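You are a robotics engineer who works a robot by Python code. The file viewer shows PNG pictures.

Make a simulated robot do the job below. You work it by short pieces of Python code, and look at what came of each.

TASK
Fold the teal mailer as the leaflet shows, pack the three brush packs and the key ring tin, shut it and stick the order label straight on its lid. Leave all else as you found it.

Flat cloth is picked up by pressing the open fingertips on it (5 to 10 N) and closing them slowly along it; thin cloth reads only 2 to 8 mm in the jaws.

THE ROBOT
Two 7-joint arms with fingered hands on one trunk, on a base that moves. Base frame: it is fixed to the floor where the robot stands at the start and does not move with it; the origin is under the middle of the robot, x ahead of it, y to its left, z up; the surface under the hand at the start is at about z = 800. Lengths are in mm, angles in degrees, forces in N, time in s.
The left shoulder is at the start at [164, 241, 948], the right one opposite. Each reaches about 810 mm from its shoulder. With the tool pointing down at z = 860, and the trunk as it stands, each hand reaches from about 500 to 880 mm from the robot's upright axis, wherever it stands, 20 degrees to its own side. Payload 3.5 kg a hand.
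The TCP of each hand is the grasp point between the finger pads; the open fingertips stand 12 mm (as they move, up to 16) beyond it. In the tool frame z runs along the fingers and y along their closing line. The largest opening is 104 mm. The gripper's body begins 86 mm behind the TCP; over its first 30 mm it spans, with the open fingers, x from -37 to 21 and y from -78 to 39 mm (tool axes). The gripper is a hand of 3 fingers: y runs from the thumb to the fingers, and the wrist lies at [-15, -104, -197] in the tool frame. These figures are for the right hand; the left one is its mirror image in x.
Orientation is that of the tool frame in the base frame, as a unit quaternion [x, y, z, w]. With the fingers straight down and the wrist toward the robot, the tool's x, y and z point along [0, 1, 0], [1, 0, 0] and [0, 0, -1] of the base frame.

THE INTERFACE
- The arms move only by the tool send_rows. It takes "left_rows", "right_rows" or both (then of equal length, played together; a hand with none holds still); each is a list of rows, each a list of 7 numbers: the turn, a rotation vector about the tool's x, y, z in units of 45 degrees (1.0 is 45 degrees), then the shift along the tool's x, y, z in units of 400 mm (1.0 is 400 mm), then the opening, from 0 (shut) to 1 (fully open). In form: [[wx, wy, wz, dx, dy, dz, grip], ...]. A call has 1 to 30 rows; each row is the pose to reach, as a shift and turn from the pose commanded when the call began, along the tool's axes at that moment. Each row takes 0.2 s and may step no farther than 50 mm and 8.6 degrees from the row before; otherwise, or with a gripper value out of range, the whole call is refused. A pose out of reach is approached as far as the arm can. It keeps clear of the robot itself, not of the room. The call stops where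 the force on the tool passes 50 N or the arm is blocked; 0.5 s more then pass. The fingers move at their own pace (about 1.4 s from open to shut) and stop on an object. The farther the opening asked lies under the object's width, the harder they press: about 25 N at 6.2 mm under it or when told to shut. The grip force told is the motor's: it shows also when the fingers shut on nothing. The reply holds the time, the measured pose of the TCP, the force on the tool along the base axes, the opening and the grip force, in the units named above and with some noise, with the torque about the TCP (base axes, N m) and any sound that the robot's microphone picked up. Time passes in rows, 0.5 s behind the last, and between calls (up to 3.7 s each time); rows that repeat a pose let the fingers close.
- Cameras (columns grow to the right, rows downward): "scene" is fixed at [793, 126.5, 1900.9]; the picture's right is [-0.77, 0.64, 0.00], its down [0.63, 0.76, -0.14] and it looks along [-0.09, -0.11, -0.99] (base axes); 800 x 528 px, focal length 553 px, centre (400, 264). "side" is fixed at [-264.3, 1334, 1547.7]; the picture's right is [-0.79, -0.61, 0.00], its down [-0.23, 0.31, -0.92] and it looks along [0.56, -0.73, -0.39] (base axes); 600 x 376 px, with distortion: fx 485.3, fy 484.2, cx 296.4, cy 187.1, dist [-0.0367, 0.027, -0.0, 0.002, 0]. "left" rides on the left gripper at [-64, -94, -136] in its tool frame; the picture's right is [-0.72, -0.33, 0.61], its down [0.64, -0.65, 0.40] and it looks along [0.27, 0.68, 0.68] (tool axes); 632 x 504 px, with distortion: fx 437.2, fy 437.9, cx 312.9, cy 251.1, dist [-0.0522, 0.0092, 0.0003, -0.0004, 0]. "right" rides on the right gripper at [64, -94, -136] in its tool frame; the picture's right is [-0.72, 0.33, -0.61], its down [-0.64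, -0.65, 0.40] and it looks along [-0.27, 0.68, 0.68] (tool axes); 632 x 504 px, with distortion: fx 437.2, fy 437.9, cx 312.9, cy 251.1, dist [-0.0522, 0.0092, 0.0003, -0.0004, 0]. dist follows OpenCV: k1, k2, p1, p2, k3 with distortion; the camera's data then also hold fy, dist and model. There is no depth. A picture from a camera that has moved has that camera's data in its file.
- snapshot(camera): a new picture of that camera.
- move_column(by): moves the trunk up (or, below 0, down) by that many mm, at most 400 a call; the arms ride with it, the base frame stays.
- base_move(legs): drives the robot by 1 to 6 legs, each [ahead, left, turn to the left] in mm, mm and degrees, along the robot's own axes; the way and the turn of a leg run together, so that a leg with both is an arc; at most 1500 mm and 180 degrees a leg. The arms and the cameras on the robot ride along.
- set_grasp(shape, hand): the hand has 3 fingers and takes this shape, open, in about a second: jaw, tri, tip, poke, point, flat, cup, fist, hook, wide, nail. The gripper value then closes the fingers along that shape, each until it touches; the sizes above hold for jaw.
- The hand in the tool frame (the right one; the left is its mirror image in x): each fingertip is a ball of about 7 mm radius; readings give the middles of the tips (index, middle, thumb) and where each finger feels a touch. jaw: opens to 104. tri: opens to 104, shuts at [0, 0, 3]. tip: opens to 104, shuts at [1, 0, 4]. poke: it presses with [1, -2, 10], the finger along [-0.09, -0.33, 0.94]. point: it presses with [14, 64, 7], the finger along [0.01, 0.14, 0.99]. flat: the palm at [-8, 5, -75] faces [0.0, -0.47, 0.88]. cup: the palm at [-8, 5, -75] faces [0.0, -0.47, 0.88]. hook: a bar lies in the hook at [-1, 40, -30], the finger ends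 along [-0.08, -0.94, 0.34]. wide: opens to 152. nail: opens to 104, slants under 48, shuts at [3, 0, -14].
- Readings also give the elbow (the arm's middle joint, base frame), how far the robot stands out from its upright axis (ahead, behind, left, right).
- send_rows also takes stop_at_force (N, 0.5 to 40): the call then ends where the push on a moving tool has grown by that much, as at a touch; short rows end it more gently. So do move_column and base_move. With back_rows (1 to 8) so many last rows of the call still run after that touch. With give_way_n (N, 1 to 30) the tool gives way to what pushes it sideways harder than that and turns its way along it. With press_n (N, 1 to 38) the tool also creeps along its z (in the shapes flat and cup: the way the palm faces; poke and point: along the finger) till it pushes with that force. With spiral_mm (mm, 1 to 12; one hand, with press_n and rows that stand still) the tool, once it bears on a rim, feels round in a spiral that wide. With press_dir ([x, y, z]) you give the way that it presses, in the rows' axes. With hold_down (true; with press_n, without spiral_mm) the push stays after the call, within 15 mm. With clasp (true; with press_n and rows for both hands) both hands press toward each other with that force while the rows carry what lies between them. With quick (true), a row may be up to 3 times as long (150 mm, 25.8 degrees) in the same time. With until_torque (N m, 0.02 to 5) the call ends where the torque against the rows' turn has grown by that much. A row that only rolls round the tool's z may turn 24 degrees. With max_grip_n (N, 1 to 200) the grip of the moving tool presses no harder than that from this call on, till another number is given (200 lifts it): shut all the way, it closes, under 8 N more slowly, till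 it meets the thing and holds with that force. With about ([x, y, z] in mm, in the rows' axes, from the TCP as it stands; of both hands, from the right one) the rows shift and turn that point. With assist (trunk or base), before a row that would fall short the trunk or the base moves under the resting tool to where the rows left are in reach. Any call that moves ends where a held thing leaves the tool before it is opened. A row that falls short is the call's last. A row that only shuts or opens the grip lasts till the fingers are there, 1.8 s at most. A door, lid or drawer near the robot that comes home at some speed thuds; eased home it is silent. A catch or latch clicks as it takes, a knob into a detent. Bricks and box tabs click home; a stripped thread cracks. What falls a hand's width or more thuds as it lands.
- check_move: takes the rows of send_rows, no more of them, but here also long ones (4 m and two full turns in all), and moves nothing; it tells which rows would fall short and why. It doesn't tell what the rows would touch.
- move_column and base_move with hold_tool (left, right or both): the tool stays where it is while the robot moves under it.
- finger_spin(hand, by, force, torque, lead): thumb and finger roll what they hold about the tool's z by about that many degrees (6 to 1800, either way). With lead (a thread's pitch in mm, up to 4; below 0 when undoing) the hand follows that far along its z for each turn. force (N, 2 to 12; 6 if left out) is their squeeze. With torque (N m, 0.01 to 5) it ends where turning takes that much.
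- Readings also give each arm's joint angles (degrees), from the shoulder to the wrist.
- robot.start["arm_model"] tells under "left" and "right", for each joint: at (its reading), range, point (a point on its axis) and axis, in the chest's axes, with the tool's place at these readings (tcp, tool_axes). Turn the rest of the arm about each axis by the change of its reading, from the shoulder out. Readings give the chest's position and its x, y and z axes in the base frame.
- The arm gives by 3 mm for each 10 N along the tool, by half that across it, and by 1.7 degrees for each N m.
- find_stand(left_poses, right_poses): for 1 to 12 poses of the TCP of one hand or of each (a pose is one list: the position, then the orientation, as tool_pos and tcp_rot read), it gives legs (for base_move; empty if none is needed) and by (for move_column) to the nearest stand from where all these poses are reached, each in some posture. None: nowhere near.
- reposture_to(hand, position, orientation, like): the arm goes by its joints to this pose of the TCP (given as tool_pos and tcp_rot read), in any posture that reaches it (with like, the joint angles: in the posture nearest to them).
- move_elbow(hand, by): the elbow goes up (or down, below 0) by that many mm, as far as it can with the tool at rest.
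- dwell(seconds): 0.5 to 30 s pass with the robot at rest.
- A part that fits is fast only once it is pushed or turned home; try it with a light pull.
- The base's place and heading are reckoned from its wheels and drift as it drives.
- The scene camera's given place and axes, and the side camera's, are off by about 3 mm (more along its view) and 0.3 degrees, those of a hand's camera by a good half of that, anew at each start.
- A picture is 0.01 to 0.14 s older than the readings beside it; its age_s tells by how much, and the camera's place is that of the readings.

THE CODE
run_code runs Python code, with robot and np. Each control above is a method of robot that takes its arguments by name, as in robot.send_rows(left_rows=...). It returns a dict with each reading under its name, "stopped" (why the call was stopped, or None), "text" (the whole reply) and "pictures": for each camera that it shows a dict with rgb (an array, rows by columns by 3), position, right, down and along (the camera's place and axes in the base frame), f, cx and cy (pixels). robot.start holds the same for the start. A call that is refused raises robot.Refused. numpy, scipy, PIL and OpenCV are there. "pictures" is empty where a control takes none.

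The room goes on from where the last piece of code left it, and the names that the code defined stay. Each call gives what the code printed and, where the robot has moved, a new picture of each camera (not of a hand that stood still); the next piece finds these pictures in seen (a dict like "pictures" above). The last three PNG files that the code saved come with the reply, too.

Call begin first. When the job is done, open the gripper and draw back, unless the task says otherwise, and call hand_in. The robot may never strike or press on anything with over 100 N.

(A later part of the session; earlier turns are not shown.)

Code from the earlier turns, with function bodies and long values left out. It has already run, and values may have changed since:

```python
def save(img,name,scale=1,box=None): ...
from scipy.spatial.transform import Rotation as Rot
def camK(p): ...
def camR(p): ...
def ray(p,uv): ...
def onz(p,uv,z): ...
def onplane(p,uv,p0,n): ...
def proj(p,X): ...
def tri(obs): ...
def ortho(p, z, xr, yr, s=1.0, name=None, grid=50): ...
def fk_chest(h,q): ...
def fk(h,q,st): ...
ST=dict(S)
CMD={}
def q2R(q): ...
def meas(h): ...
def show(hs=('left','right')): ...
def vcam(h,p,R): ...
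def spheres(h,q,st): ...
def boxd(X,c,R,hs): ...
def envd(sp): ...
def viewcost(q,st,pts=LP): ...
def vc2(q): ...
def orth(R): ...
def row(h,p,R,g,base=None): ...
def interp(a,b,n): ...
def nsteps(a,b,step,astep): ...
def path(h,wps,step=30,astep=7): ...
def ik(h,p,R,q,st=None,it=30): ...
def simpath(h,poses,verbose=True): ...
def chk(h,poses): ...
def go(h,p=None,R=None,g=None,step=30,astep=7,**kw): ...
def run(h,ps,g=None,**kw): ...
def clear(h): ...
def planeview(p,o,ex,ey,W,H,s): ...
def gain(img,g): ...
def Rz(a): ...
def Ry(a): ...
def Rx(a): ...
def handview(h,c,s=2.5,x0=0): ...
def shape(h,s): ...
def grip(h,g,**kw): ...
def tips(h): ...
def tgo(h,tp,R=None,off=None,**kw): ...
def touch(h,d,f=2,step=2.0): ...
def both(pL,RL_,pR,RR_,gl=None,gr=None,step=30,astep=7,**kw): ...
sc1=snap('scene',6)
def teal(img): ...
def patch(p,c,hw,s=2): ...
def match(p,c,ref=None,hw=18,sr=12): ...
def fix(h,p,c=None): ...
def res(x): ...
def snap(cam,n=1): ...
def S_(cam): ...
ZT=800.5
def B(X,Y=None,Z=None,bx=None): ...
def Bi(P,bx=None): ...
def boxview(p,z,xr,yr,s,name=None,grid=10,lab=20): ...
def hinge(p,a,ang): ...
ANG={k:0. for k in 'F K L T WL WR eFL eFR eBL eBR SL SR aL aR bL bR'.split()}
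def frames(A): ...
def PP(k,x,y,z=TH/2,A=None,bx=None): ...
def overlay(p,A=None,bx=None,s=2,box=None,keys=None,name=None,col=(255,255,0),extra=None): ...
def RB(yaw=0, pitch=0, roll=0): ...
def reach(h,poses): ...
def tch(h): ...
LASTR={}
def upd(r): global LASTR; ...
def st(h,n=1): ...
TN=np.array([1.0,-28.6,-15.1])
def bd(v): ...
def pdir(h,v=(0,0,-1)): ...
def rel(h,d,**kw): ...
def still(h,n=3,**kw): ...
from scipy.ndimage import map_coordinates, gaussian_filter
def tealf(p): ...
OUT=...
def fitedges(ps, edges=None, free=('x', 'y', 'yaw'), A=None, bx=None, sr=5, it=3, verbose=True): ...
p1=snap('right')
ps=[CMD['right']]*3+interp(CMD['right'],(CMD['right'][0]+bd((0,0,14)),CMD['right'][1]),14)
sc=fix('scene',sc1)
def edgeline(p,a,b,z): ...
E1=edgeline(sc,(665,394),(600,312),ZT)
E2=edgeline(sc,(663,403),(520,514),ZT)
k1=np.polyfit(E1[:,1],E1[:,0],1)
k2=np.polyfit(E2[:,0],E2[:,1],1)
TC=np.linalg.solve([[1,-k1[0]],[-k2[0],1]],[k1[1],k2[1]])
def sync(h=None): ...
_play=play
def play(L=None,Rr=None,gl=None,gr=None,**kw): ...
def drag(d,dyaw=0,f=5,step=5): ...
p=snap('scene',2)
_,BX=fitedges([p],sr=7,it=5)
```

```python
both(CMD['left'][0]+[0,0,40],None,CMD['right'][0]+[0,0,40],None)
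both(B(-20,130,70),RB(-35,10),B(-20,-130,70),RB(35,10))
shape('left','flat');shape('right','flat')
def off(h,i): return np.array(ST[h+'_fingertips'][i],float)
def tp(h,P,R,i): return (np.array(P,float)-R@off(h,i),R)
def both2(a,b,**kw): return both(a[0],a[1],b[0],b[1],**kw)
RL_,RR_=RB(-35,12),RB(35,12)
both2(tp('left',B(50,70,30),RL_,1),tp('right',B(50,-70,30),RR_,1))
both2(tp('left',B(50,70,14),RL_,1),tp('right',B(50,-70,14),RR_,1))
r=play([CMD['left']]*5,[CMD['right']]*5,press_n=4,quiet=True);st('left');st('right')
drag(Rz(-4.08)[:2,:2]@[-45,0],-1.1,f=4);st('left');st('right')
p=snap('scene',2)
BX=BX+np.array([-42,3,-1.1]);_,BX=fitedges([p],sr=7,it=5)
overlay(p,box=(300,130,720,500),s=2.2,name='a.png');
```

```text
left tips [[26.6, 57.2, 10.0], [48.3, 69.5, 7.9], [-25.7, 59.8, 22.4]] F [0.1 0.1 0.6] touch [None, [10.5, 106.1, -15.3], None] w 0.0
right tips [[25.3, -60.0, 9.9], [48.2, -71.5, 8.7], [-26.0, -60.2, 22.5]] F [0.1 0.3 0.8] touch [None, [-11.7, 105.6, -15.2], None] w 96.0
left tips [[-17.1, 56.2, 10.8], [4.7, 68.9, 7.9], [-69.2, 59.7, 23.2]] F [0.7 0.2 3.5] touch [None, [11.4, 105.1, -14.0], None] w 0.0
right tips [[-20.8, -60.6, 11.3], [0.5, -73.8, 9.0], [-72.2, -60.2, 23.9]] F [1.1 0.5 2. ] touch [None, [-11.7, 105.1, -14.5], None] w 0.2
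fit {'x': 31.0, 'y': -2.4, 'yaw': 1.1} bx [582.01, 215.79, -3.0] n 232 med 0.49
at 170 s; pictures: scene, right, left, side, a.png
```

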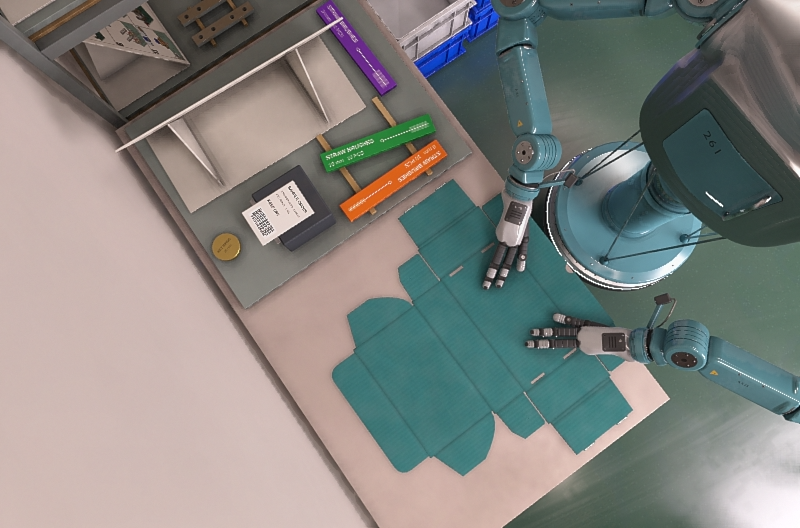

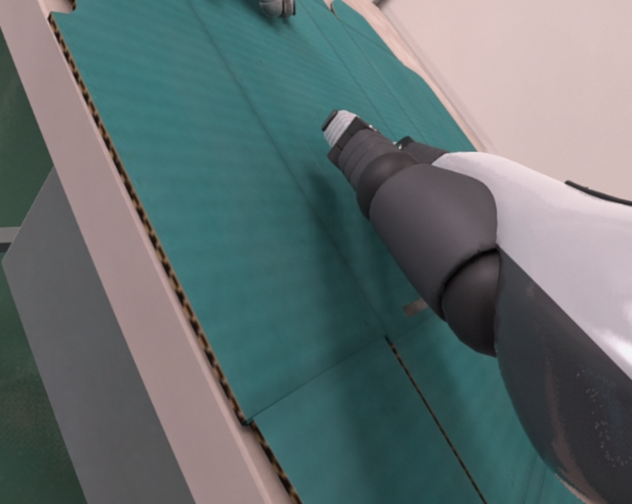

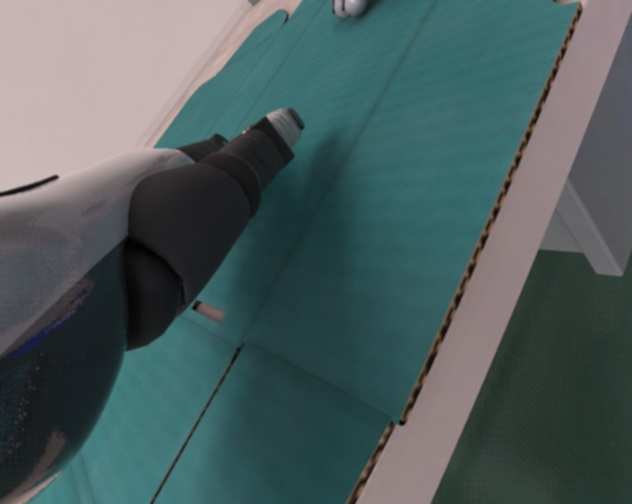

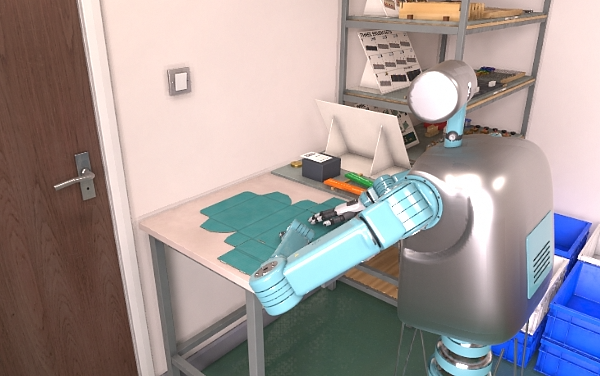

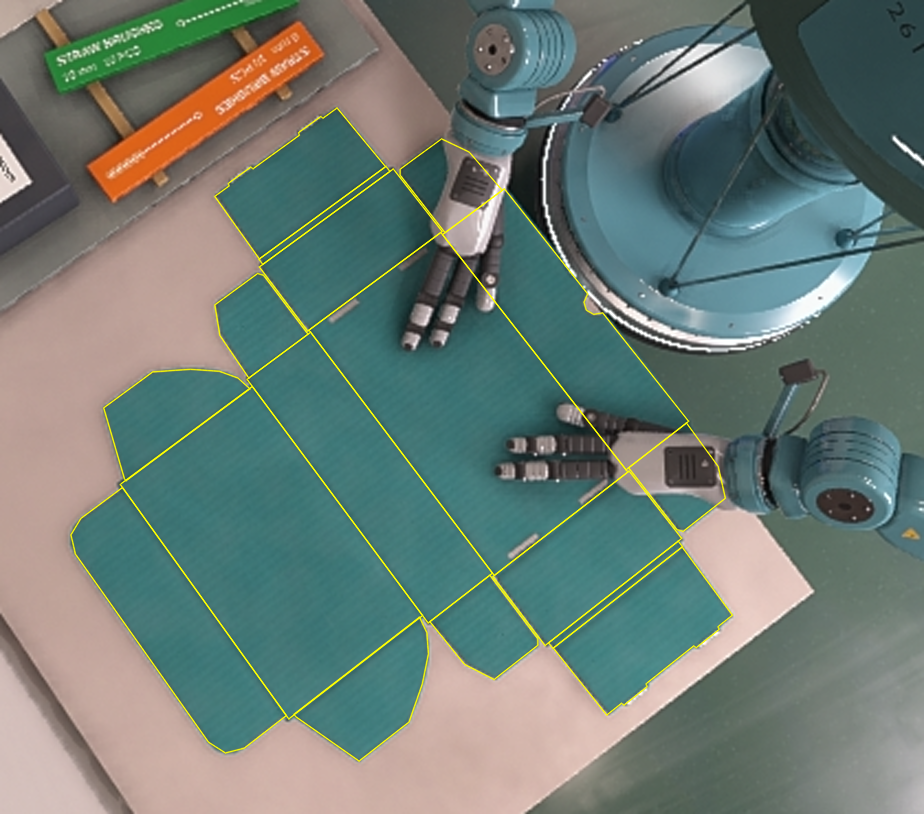

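```python
both(CMD['left'][0]+[0,0,60],None,CMD['right'][0]+[0,0,60],None)
both(B(20,235,90),RB(-15,0),B(20,-235,90),RB(15,0))
shape('left','poke');shape('right','poke')
RL_,RR_=RB(-10,0),RB(10,0)
both2(tp('left',B(92,250,30),RL_,0),tp('right',B(92,-250,30),RR_,0))
both2(tp('left',B(92,250,13),RL_,0),tp('right',B(92,-250,13),RR_,0))
r=play([CMD['left']]*6,[CMD['right']]*6,press_n=1.5,press_dir=[0,0,1],quiet=True);st('left');st('right')
c=(CMD['left'][0]+CMD['right'][0])/2;n=20
P={h:[(CMD[h][0]+bd((-(56 if h=='left' else 66)*t,0,0)),CMD[h][1]) for t in np.arange(1,n+1)/n] for h in CMD}
play(P['left'],P['right'],press_n=1.5,press_dir=[0,0,1],quiet=True);st('left');st('right')
p=snap('scene',2)
BX=BX+np.array([-48,3,-1.1]);_,BX=fitedges([p],sr=7,it=5)
overlay(p,box=(300,130,720,500),s=2.2,name='a.png');
```

```text
left tips [[91.5, 250.0, 8.6], [91.5, 261.4, 59.0], [88.4, 246.7, 53.3]] F [-0.1  0.1  0.1] touch None w 0.0
right tips [[91.1, -251.3, 8.1], [90.5, -262.9, 58.5], [88.1, -247.5, 52.6]] F [0.1 0.1 0.3] touch None w 0.2
left tips [[34.6, 249.2, 8.4], [34.6, 260.6, 58.8], [31.5, 245.9, 53.1]] F [ 0.4 -0.4  0.1] touch [[-3.2, -2.3, 9.0], None, None] w 0.0
right tips [[24.0, -250.1, 7.3], [24.9, -262.1, 57.4], [22.5, -246.7, 51.5]] F [-0.9 -1.3  1.5] touch [[3.8, -1.9, 8.8], None, None] w 0.2
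fit {'x': 3.2, 'y': 1.1, 'yaw': -0.3} bx [537.24, 219.85, -4.44] n 170 med 0.3
at 182 s; pictures: scene, right, left, side, a.png
```

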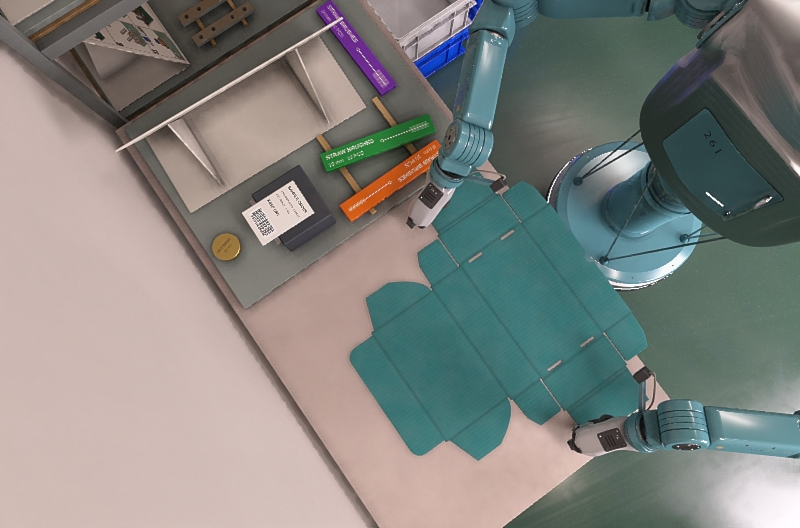

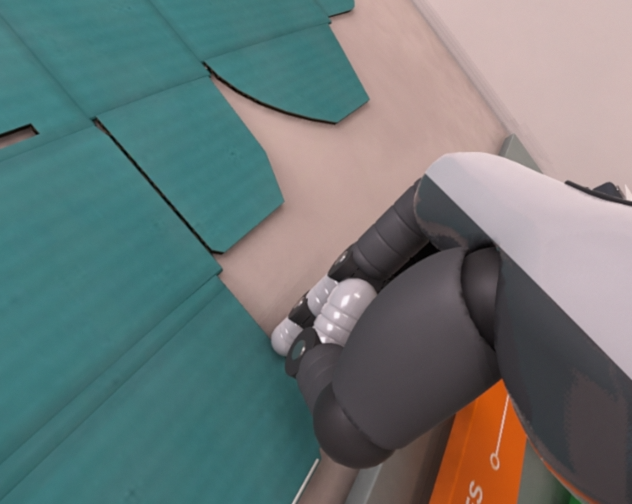

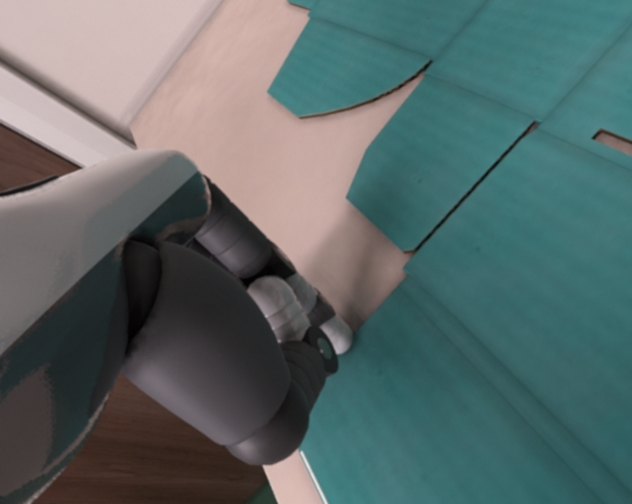

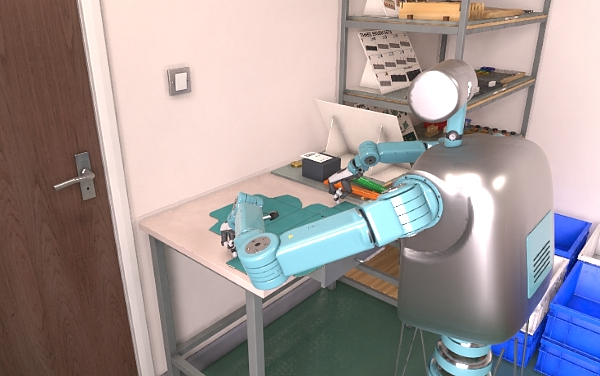

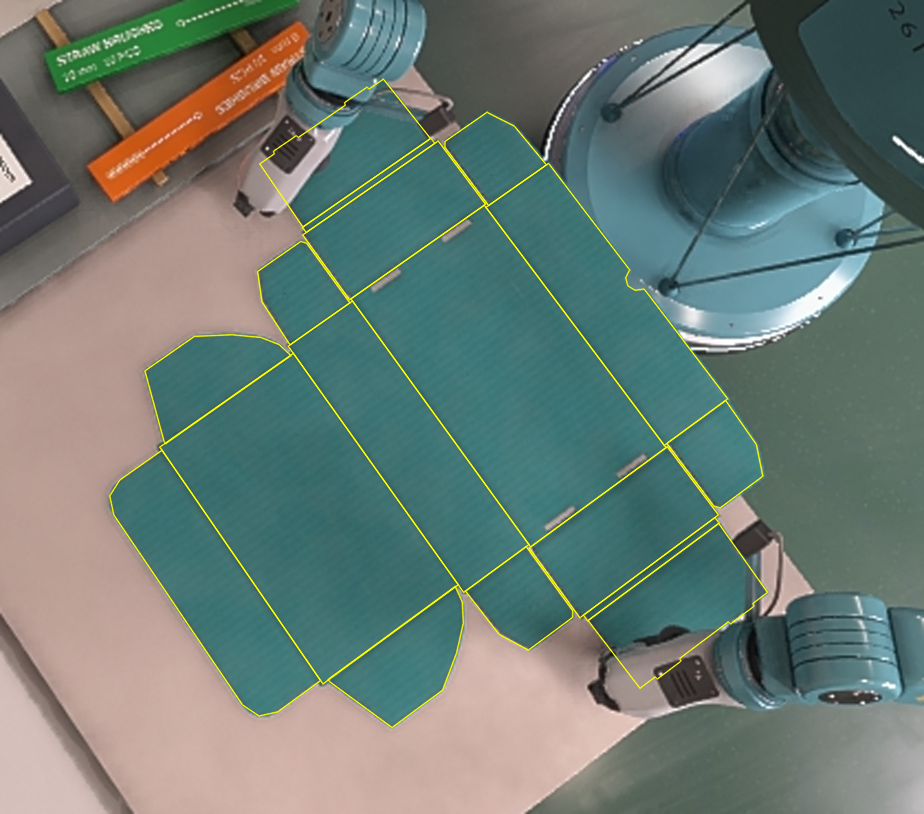

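```python
both(CMD['left'][0]+bd([8,0,10]),None,CMD['right'][0]+bd([8,0,10]),None)
both(CMD['left'][0]+[0,0,60],None,CMD['right'][0]+[0,0,80],None)
shape('left','jaw');shape('right','nail')
both(B(30,65,60),RB(-80),B(-120,-110,80),RB(35,10),gl=1,gr=0.4)
go('left',B(30,65,19),quiet=True)
r=run('left',[CMD['left']]*6,press_n=10,hold_down=True,quiet=True);st('left')
R1=RB(35,30)
ps=[(B(-165,-100,20)-R1@TN,R1),(B(-165,-100,-11)-R1@TN,R1),(B(-138,-90,-11)-R1@TN,R1)]
reach('right',ps);print(chk('right',ps))
```

```text
off right 7.3 1.0
left tips [[36.7, 6.6, 9.4], [53.7, 8.7, 9.7], [22.0, 125.0, 8.5]] F [-0.8  1.5  6.6] touch [None, [9.6, 61.5, 10.4], [-0.4, -60.4, 8.8]] w 103.2
right (0, [44, 56, -79, 143, -19, -53, 70], [167, -231, 956])
right (0, [41, 55, -80, 138, -25, -49, 73], [159, -227, 945])
right (0, [45, 52, -79, 134, -20, -48, 71], [178, -216, 942])
right hand would fall short: row 1, 2 (row 1: joint 4 at its end (1 is at the shoulder); short by 70.0 mm and 20.0 degrees; another posture of the arm reaches the last pose; with assist the robot looks for a place from which the rows are in reach)
right fingertips at the last pose, as now bent (base frame): [[435.0, 166.0, 817.0], [403.0, 136.0, 830.0], [392.0, 141.0, 789.0]]
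at 192 s; pictures: scene, right, left, side
```

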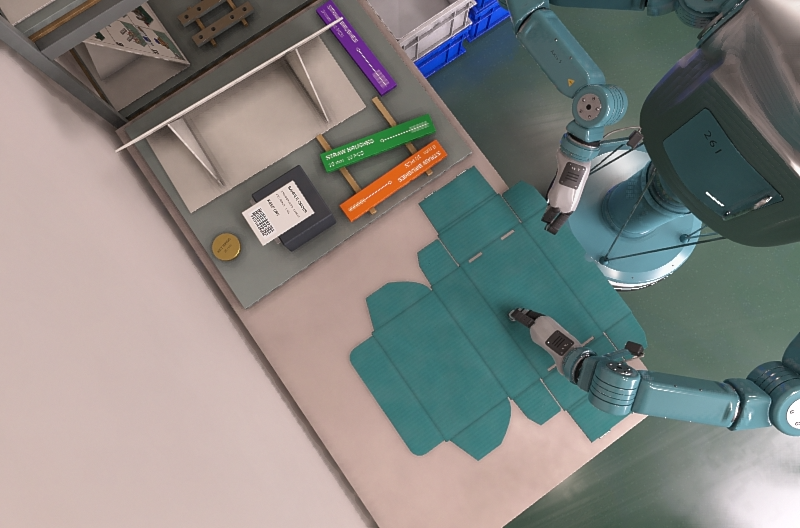

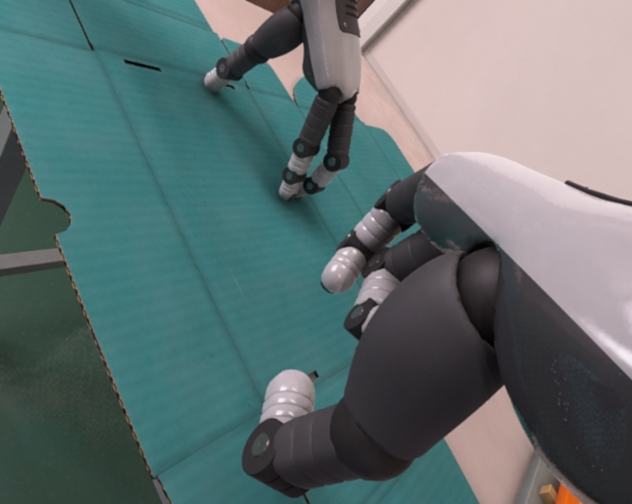

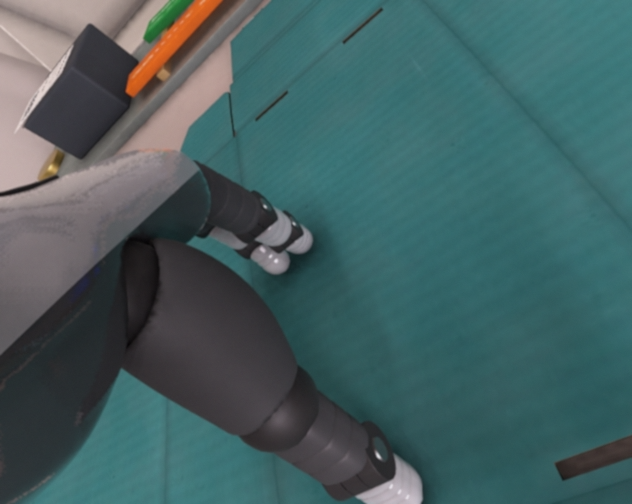

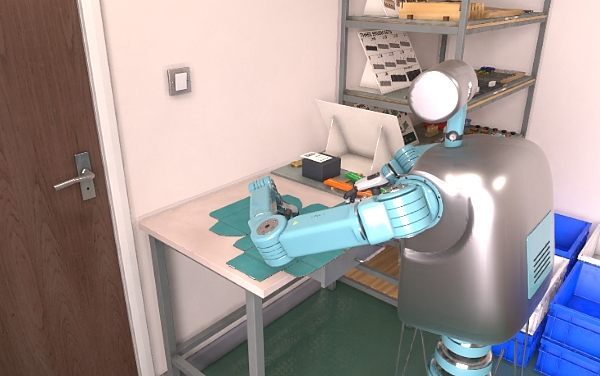

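```python
r=upd(robot.move_column(by=70,hold_tool='both'));print(r['stopped'],ST['chest position'],ST['chest axes'][0]);sync();st('left')
r=run('left',[CMD['left']]*4,press_n=10,hold_down=True,quiet=True);st('left')
R1=RB(22,30)
ps=[(B(-165,-85,30)-R1@TN,R1),(B(-165,-85,-11)-R1@TN,R1),(B(-138,-75,-11)-R1@TN,R1)]
reach('right',ps);t=chk('right',ps);print(t)
if 'every row' in t:
    run('right',path('right',ps[:1]),quiet=True);run('right',path('right',ps[1:],step=8),quiet=True);st('right');show()
```

```text
None [48.6, 252.5, 1189.5] [0.9878, -0.0673, -0.1403]
left tips [[36.6, 6.9, 9.3], [53.9, 8.0, 9.9], [21.9, 124.5, 10.3]] F [-1.6  3.8 11.4] touch [None, [9.4, 63.9, 11.1], [0.6, -60.0, 8.0]] w 98.7
left tips [[36.8, 6.4, 9.6], [53.9, 7.9, 10.0], [22.0, 123.1, 10.6]] F [-2.1  2.4 10.2] touch [None, [8.8, 61.8, 10.8], [0.1, -59.1, 8.8]] w 101.0
right (0, [37, 44, -84, 130, -32, -64, 80], [158, -185, 982])
right (0, [35, 42, -85, 122, -38, -60, 85], [150, -178, 971])
right (0, [38, 40, -84, 118, -34, -58, 85], [167, -167, 970])
every row is in reach
right fingertips at the last pose, as now bent (base frame): [[443.0, 170.0, 818.0], [404.0, 148.0, 831.0], [395.0, 155.0, 790.0]]
right tips [[-93.1, -55.8, 15.7], [-129.6, -81.6, 28.3], [-139.3, -75.5, -12.1]] F [-0.4 -0.7  0.6] touch None w 41.5
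left p [574.9, 281.7, 812.7] F [-0.6, 1.6, 9.9] w 99.9 gF 0.1 q [68, 19, -67, 59, 90, -59, -54] elb [350, 546, 1044]
right p [424.0, 165.4, 790.0] F [-0.5, -0.7, 0.6] w 41.5 gF 0.1 q [36, 40, -82, 118, -35, -57, 84] elb [160, -164, 969]
at 198 s; pictures: scene, right, left, side
```

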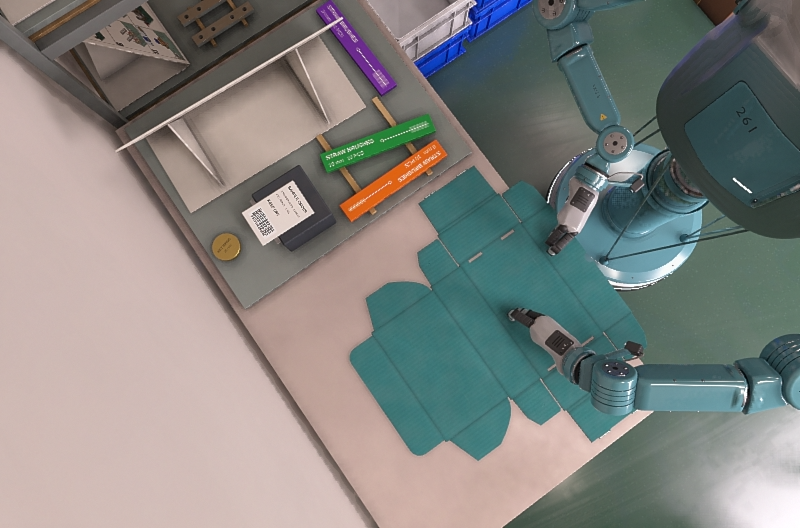

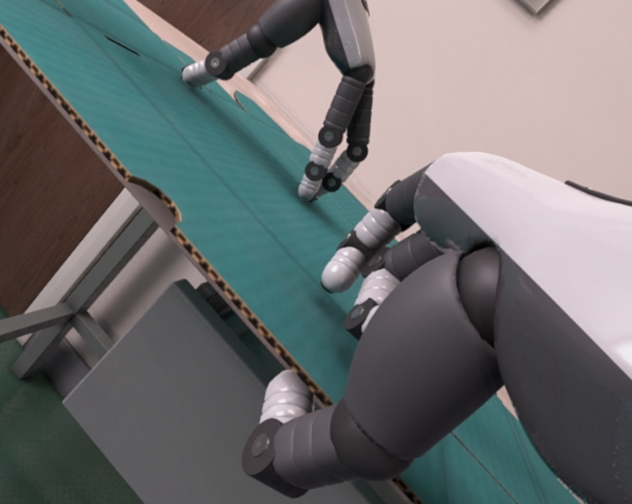

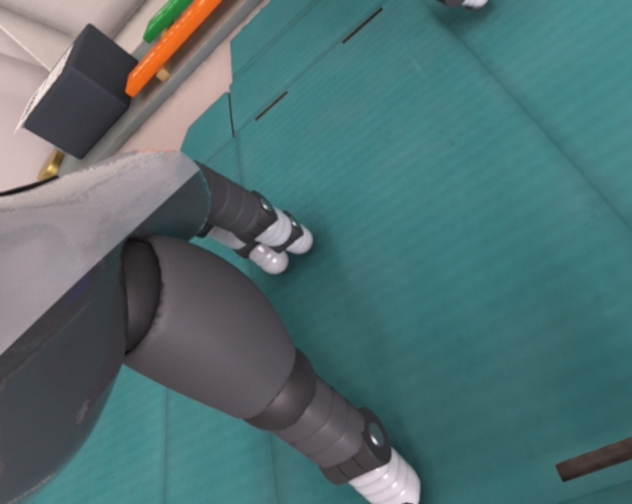

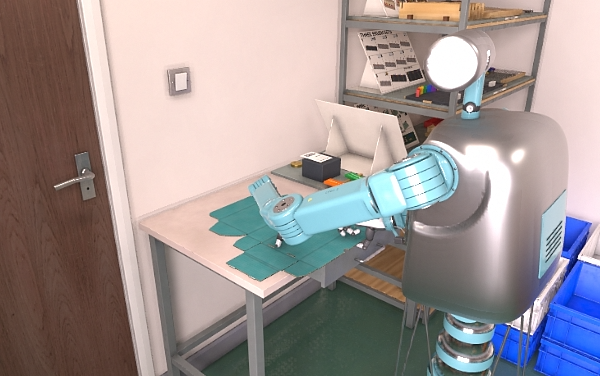

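```python
def A2(**k): a=dict(ANG);a.update(k);return a
def fw(a,y=-75,r=60):
    R=RB(22,np.interp(a,[0,30,90,140],[30,28,5,0]))
    return (PP('F',-76.5-r,y,-7.5,A2(F=a))-R@TN,R)
for a0,a1 in((0,15),(15,35),(35,60),(60,90)):
    run('right',[fw(a) for a in np.linspace(a0,a1,6)]+[fw(a1)]*3,quiet=True);print(a1);st('right')
p=snap('scene',2)
overlay(p,A2(F=90),box=(300,130,720,500),s=2.2,name='a.png');
```

```text
15
right tips [[-91.1, -55.2, 33.4], [-127.3, -81.1, 46.7], [-137.8, -75.0, 6.5]] F [ 0.1  0.1 -2.1] touch [None, None, [0.2, -24.5, -20.0]] w 42.1
35
right tips [[-83.6, -57.3, 51.6], [-118.9, -83.0, 67.3], [-131.5, -75.4, 27.0]] F [-1.9 -1.1 -2.7] touch [None, None, [1.8, -25.1, -19.5]] w 42.2
60
right tips [[-66.7, -55.0, 62.7], [-99.2, -79.6, 84.9], [-117.6, -74.4, 46.6]] F [-6.  -3.  -2.2] touch [None, None, [-3.0, -41.1, -32.8]] w 42.0
90
right tips [[-35.8, -54.3, 63.2], [-63.5, -76.8, 92.9], [-88.6, -72.9, 58.5]] F [-7.9 -3.1 -1.9] touch [None, None, [3.0, -24.4, -19.5]] w 42.0
at 208 s; pictures: scene, right, left, side, a.png
```

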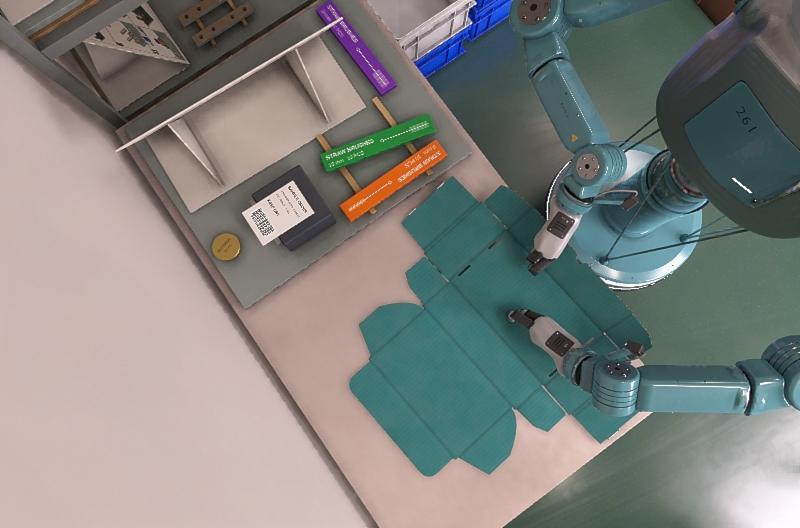

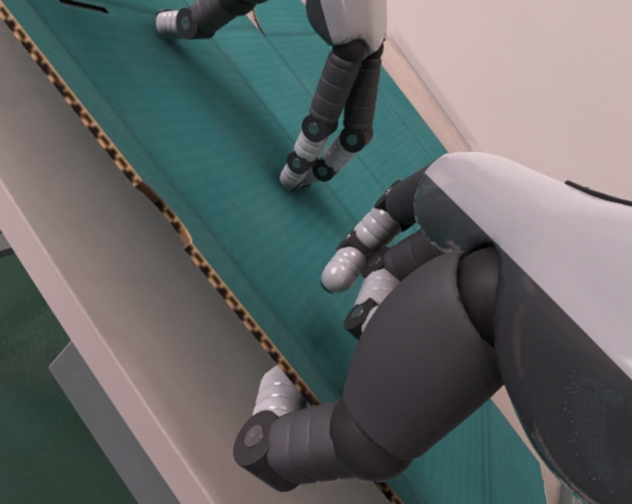

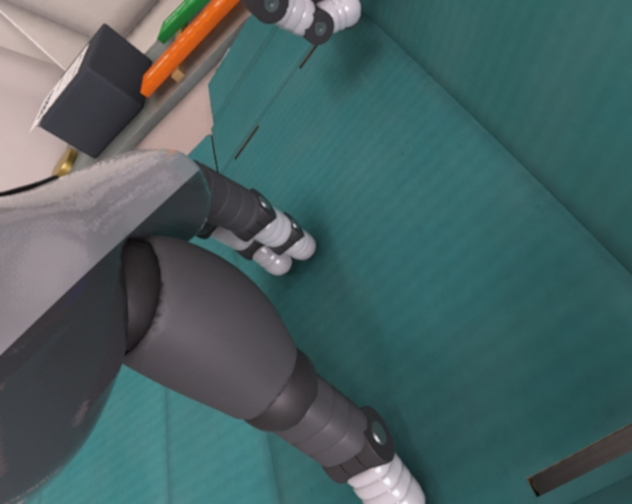

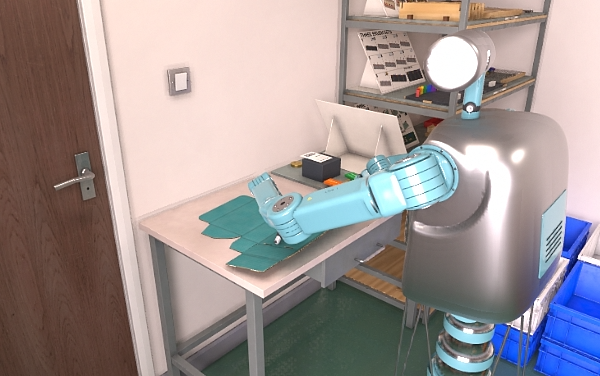

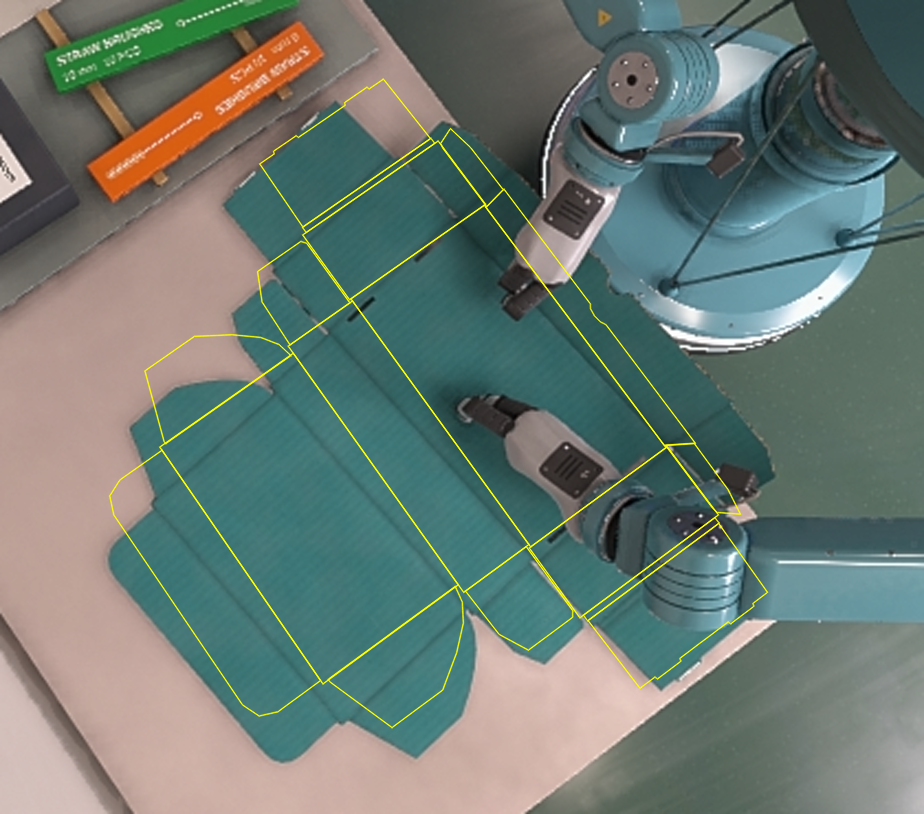

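```python
rel('right',(-20,-5,-8),step=4);st('right');rel('right',(-25,-5,-20),step=4);st('right')
rel('right',(-15,-10,0));rel('right',(0,-20,60));st('left')
p=snap('scene',2);pr=snap('right');
BX=BX+np.array([32,3,5.]);
ED={k:v for k,v in OUT.items() if k not in('F','eFL','eFR')}
_,BX=fitedges([p],ED,sr=8,it=6)
A,_=fitedges([p,pr],{k:OUT[k] for k in('F','eFL','eFR')},free=('F',),A=A2(F=15),sr=8,it=5)
overlay(p,A,box=(300,130,720,500),s=2,name='a.png');overlay(pr,A,s=1.5,name='b.png');
```

```text
right tips [[-52.7, -58.6, 54.5], [-80.4, -81.0, 84.3], [-105.8, -77.6, 51.5]] F [-0.9  0.8 -3.6] touch [None, None, [0.9, -25.4, -20.3]] w 42.6
right tips [[-76.6, -64.1, 35.7], [-104.3, -86.5, 65.5], [-129.7, -85.4, 31.6]] F [ 0.6 -0.1 -0.2] touch None w 42.6
left tips [[36.6, 4.4, 12.0], [53.5, 7.9, 10.7], [21.4, 122.2, 10.8]] F [-0.9  2.3  9.5] touch [None, [8.8, 62.1, 10.4], [-0.6, -60.4, 8.0]] w 97.9
fit {'x': -13.7, 'y': 2.8, 'yaw': 1.7} bx [555.5, 225.62, 2.25] n 195 med 0.26
fit {'F': -0.6} bx [555.5, 225.62, 2.25] n 27 med 0.75
at 214 s; pictures: scene, right, left, side, a.png, b.png
```

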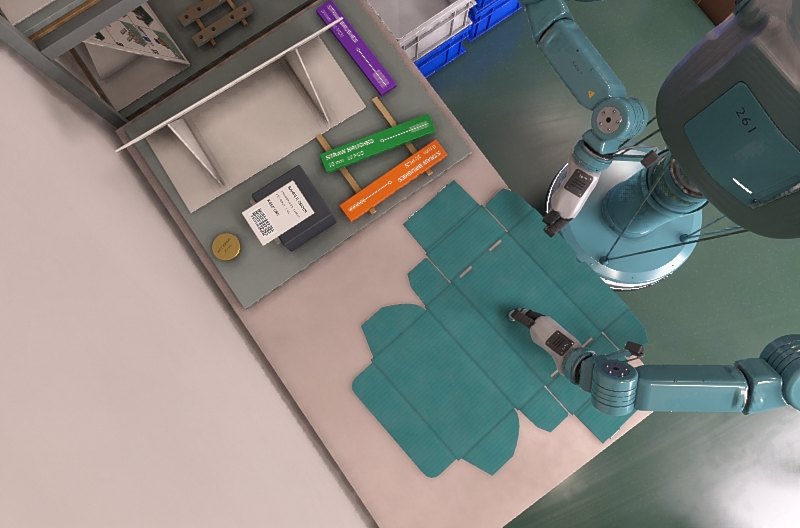

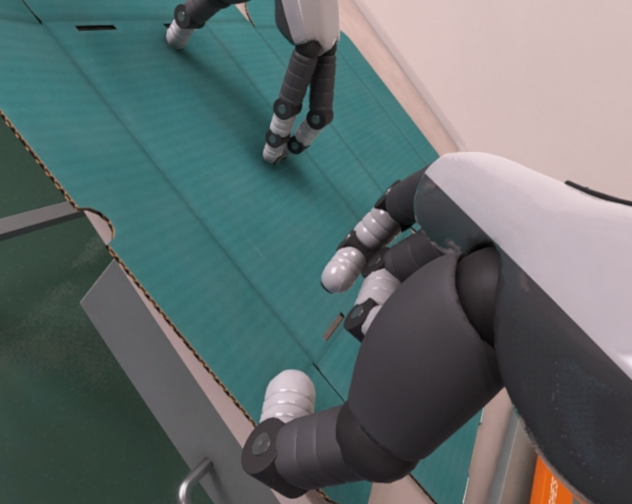

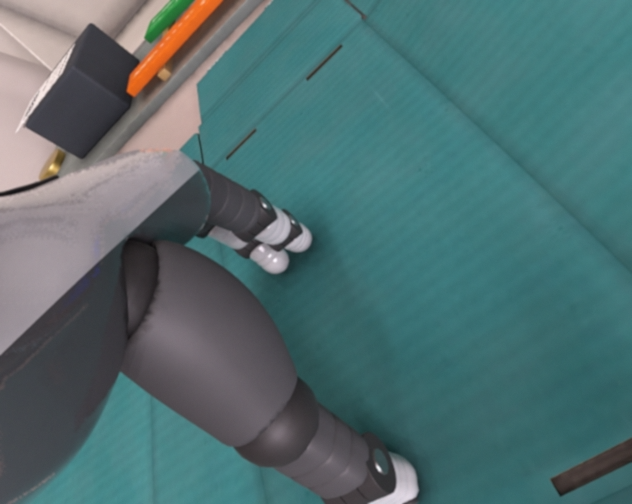

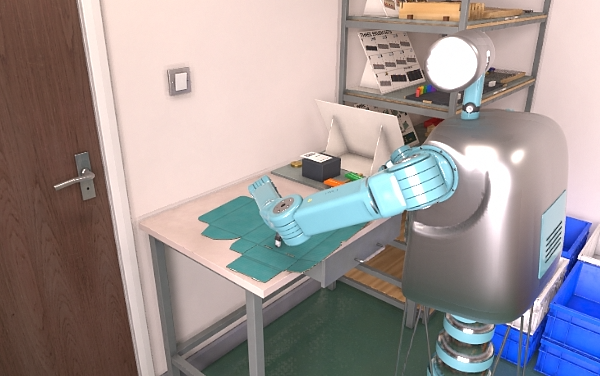

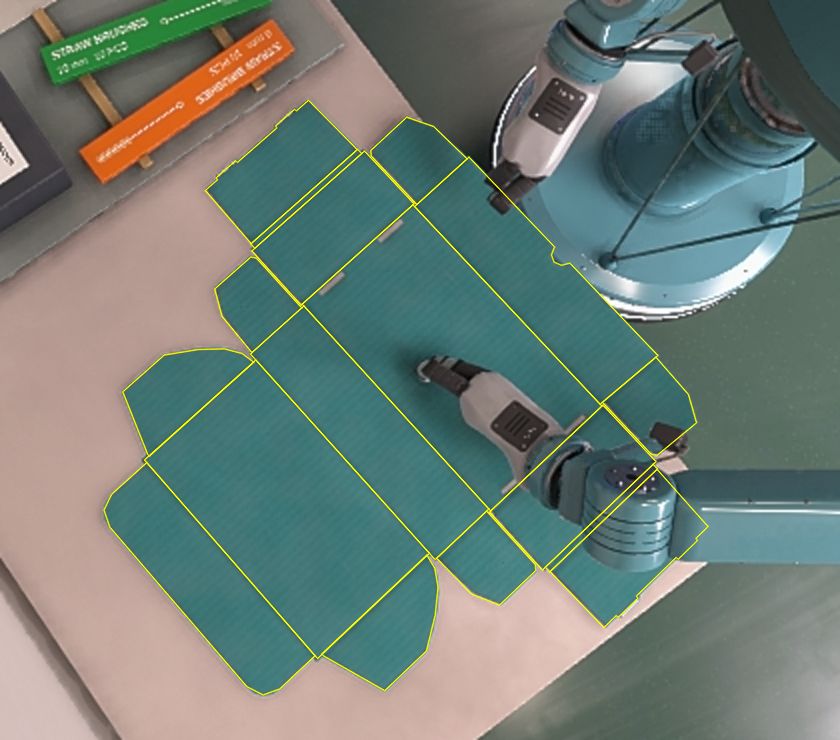

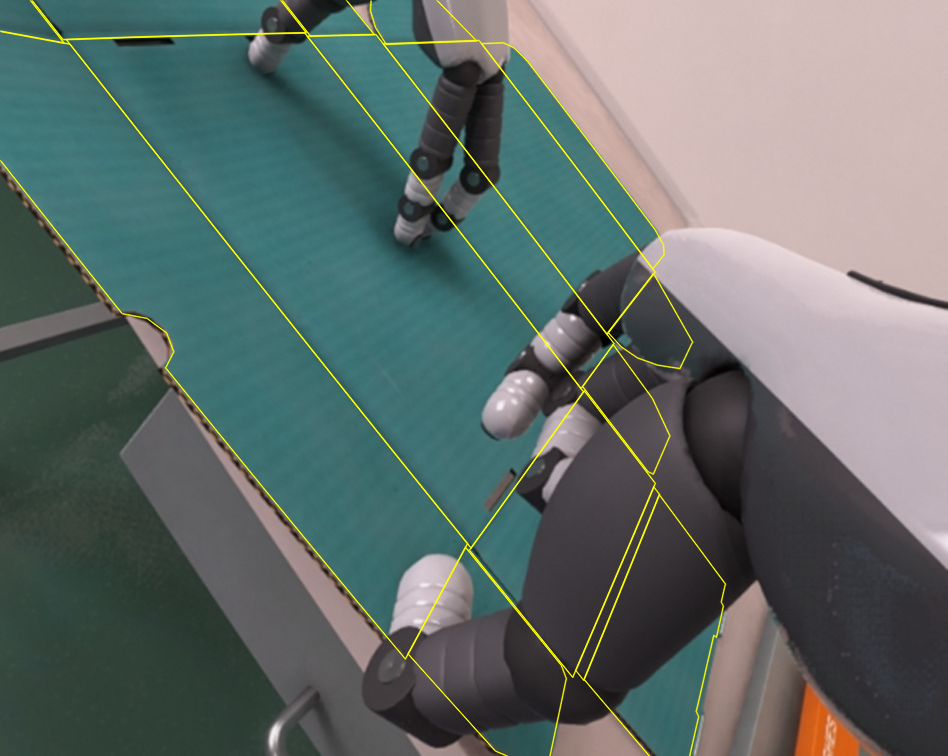

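```python
ANG['F']=14.4
def hold(h,X,Y,yaw,f=20,pitch=0,g=1,z0=19,up=45):
    if Bi(CMD[h][0])[2]<up-5: go(h,CMD[h][0]+[0,0,up-Bi(CMD[h][0])[2]],quiet=True)
    go(h,B(X,Y,up),RB(yaw,pitch),g=g,quiet=True); go(h,B(X,Y,z0),quiet=True)
    r=run(h,[CMD[h]]*8,press_n=f,press_dir=pdir(h),hold_down=True,quiet=True);st(h)
hold('left',-12,55,-88,20,pitch=-1)
def fw(a,y=-70,r=63,bx=None):
    R=RB(np.interp(a,[0,60,110],[18,15,0]),np.interp(a,[0,30,90,140],[30,26,8,0]))
    return (PP('F',-76.5-r,y,-7.5,A2(F=a))-R@TN,R)
p0,R0=fw(8)
run('right',path('right',[(p0+bd((-30,-8,45)),R0),(p0+bd((-30,-8,0)),R0)]),quiet=True)
run('right',path('right',[(p0,R0)],step=8),quiet=True);st('right')
for a0,a1 in((10,30),(30,50),(50,70),(70,90)):
    run('right',[fw(a) for a in np.linspace(a0,a1,5)[1:]]+[fw(a1)]*3,quiet=True);print(a1);st('right')
    if np.linalg.norm(LASTR['right_mean force'])>6.5: break
p=snap('scene',2)
overlay(p,A2(F=a1),box=(300,130,720,500),s=2,name='a.png');
```

```text
left tips [[-16.5, -6.7, 10.7], [0.9, -4.5, 9.6], [-14.3, 112.4, 8.9]] F [-2.1  3.8 14.9] touch [None, [7.4, 60.0, 11.4], [-0.3, -60.4, 7.9]] w 97.6
right tips [[-91.5, -55.1, 27.4], [-129.5, -77.9, 41.2], [-140.2, -70.0, 1.1]] F [-0.5 -0.6  0.9] touch None w 42.6
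30
right tips [[-86.7, -55.0, 48.0], [-124.3, -77.2, 63.7], [-135.8, -69.0, 23.1]] F [-1.2 -1.4 -3.5] touch [None, None, [-0.4, -24.0, -17.9]] w 41.6
50
right tips [[-73.3, -56.5, 59.8], [-109.5, -77.2, 80.1], [-125.0, -70.5, 42.1]] F [-2.6 -1.1 -5.1] touch [None, None, [0.9, -23.2, -18.6]] w 42.4
70
right tips [[-53.8, -57.7, 68.5], [-89.0, -75.9, 92.8], [-108.8, -66.4, 55.9]] F [-3.8 -1.4 -3.8] touch [None, None, [2.4, -23.0, -17.3]] w 42.4
90
right tips [[-31.2, -63.1, 70.0], [-65.3, -77.1, 98.2], [-87.8, -66.3, 63.3]] F [-4.9 -0.3 -1.7] touch [None, None, [1.6, -22.9, -12.6]] w 42.4
at 233 s; pictures: scene, right, left, side, a.png
```

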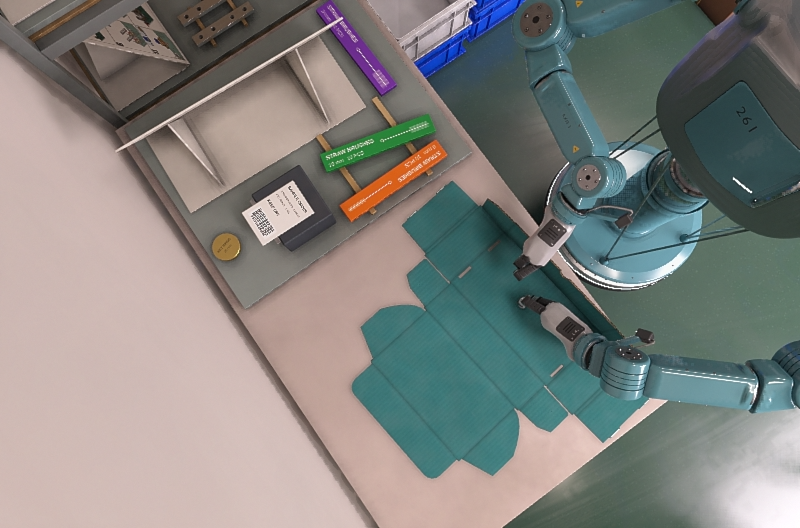

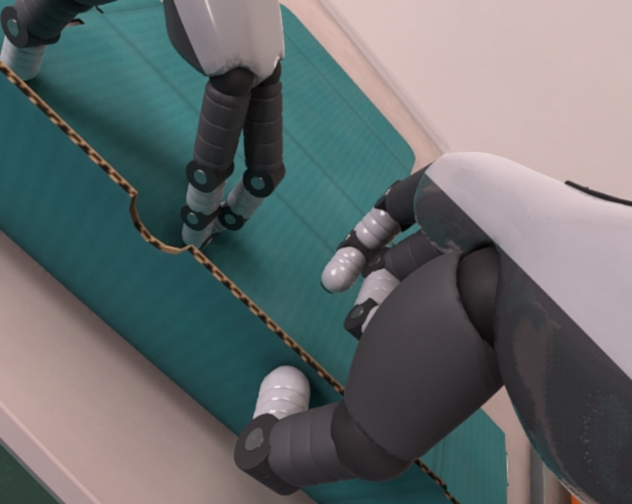

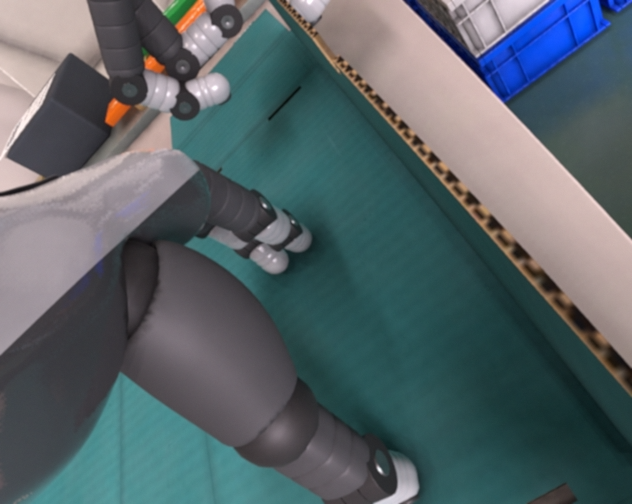

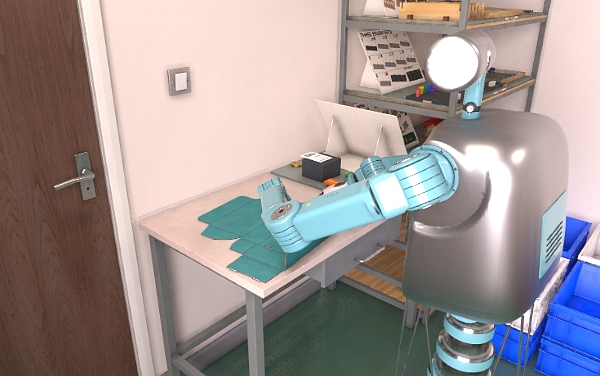

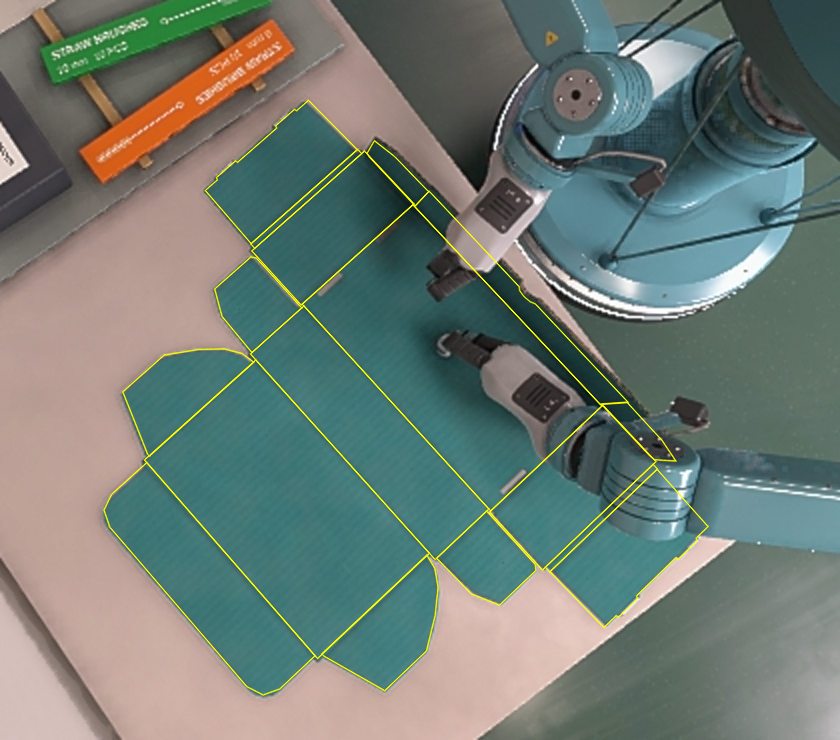

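```python
for a0,a1 in((90,105),(105,118),(118,128)):
    run('right',[fw(a) for a in np.linspace(a0,a1,5)[1:]]+[fw(a1)]*3,quiet=True);print(a1);st('right')
    if np.linalg.norm(LASTR['right_mean force'])>8: break
pr1=snap('right');pl1=snap('left')
run('right',[fw(a) for a in np.linspace(a1,70,10)[1:]],quiet=True);st('right')
rel('right',(-10,-10,40))
p=snap('scene',2);pr=snap('right')
def edge_angle(p,uv,hp,ax,r):
    # angle of a point at radius r about the hinge (box frame point hp, axis ax) seen at pixel uv
    o=Bi(p['position']);v=ray(p,uv)[0]@Rz(BX[2]);ax=np.array(ax,float);o=o-hp
    o2=o-ax*(o@ax);v2=v-ax*(v@ax);a=v2@v2;b=2*o2@v2;c=o2@o2-r*r;D=b*b-4*a*c
    return [(o+v*t+hp).round(1) for t in((-b-np.sqrt(max(D,0)))/2/a,(-b+np.sqrt(max(D,0)))/2/a)]
save(np.hstack([overlay(pr1,A2(F=122),s=1.2,keys=['base','F']),overlay(pr,A2(F=90),s=1.2,keys=['base','F'])]),'a.png')
```

```text
105
right tips [[-14.2, -67.7, 68.5], [-48.0, -78.9, 98.2], [-71.6, -67.2, 63.2]] F [-4.5  0.  -0.8] touch [None, None, [0.6, -24.4, -6.7]] w 42.4
118
right tips [[-0.7, -68.3, 63.6], [-33.9, -78.8, 94.4], [-58.2, -65.9, 62.2]] F [-5.2 -0.2  0.3] touch [None, None, [0.0, -22.9, -8.3]] w 42.5
128
right tips [[10.6, -68.8, 58.1], [-21.6, -79.4, 89.8], [-47.2, -67.1, 56.8]] F [-5.2 -0.1  0.8] touch [None, None, [-0.2, -23.8, -6.3]] w 42.4
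right tips [[-52.2, -58.4, 69.7], [-88.0, -75.7, 95.9], [-107.1, -69.8, 56.9]] F [0.4 0.1 2. ] touch [None, [-9.5, 0.4, -24.7], None] w 41.7
at 245 s; pictures: scene, right, side, a.png
```

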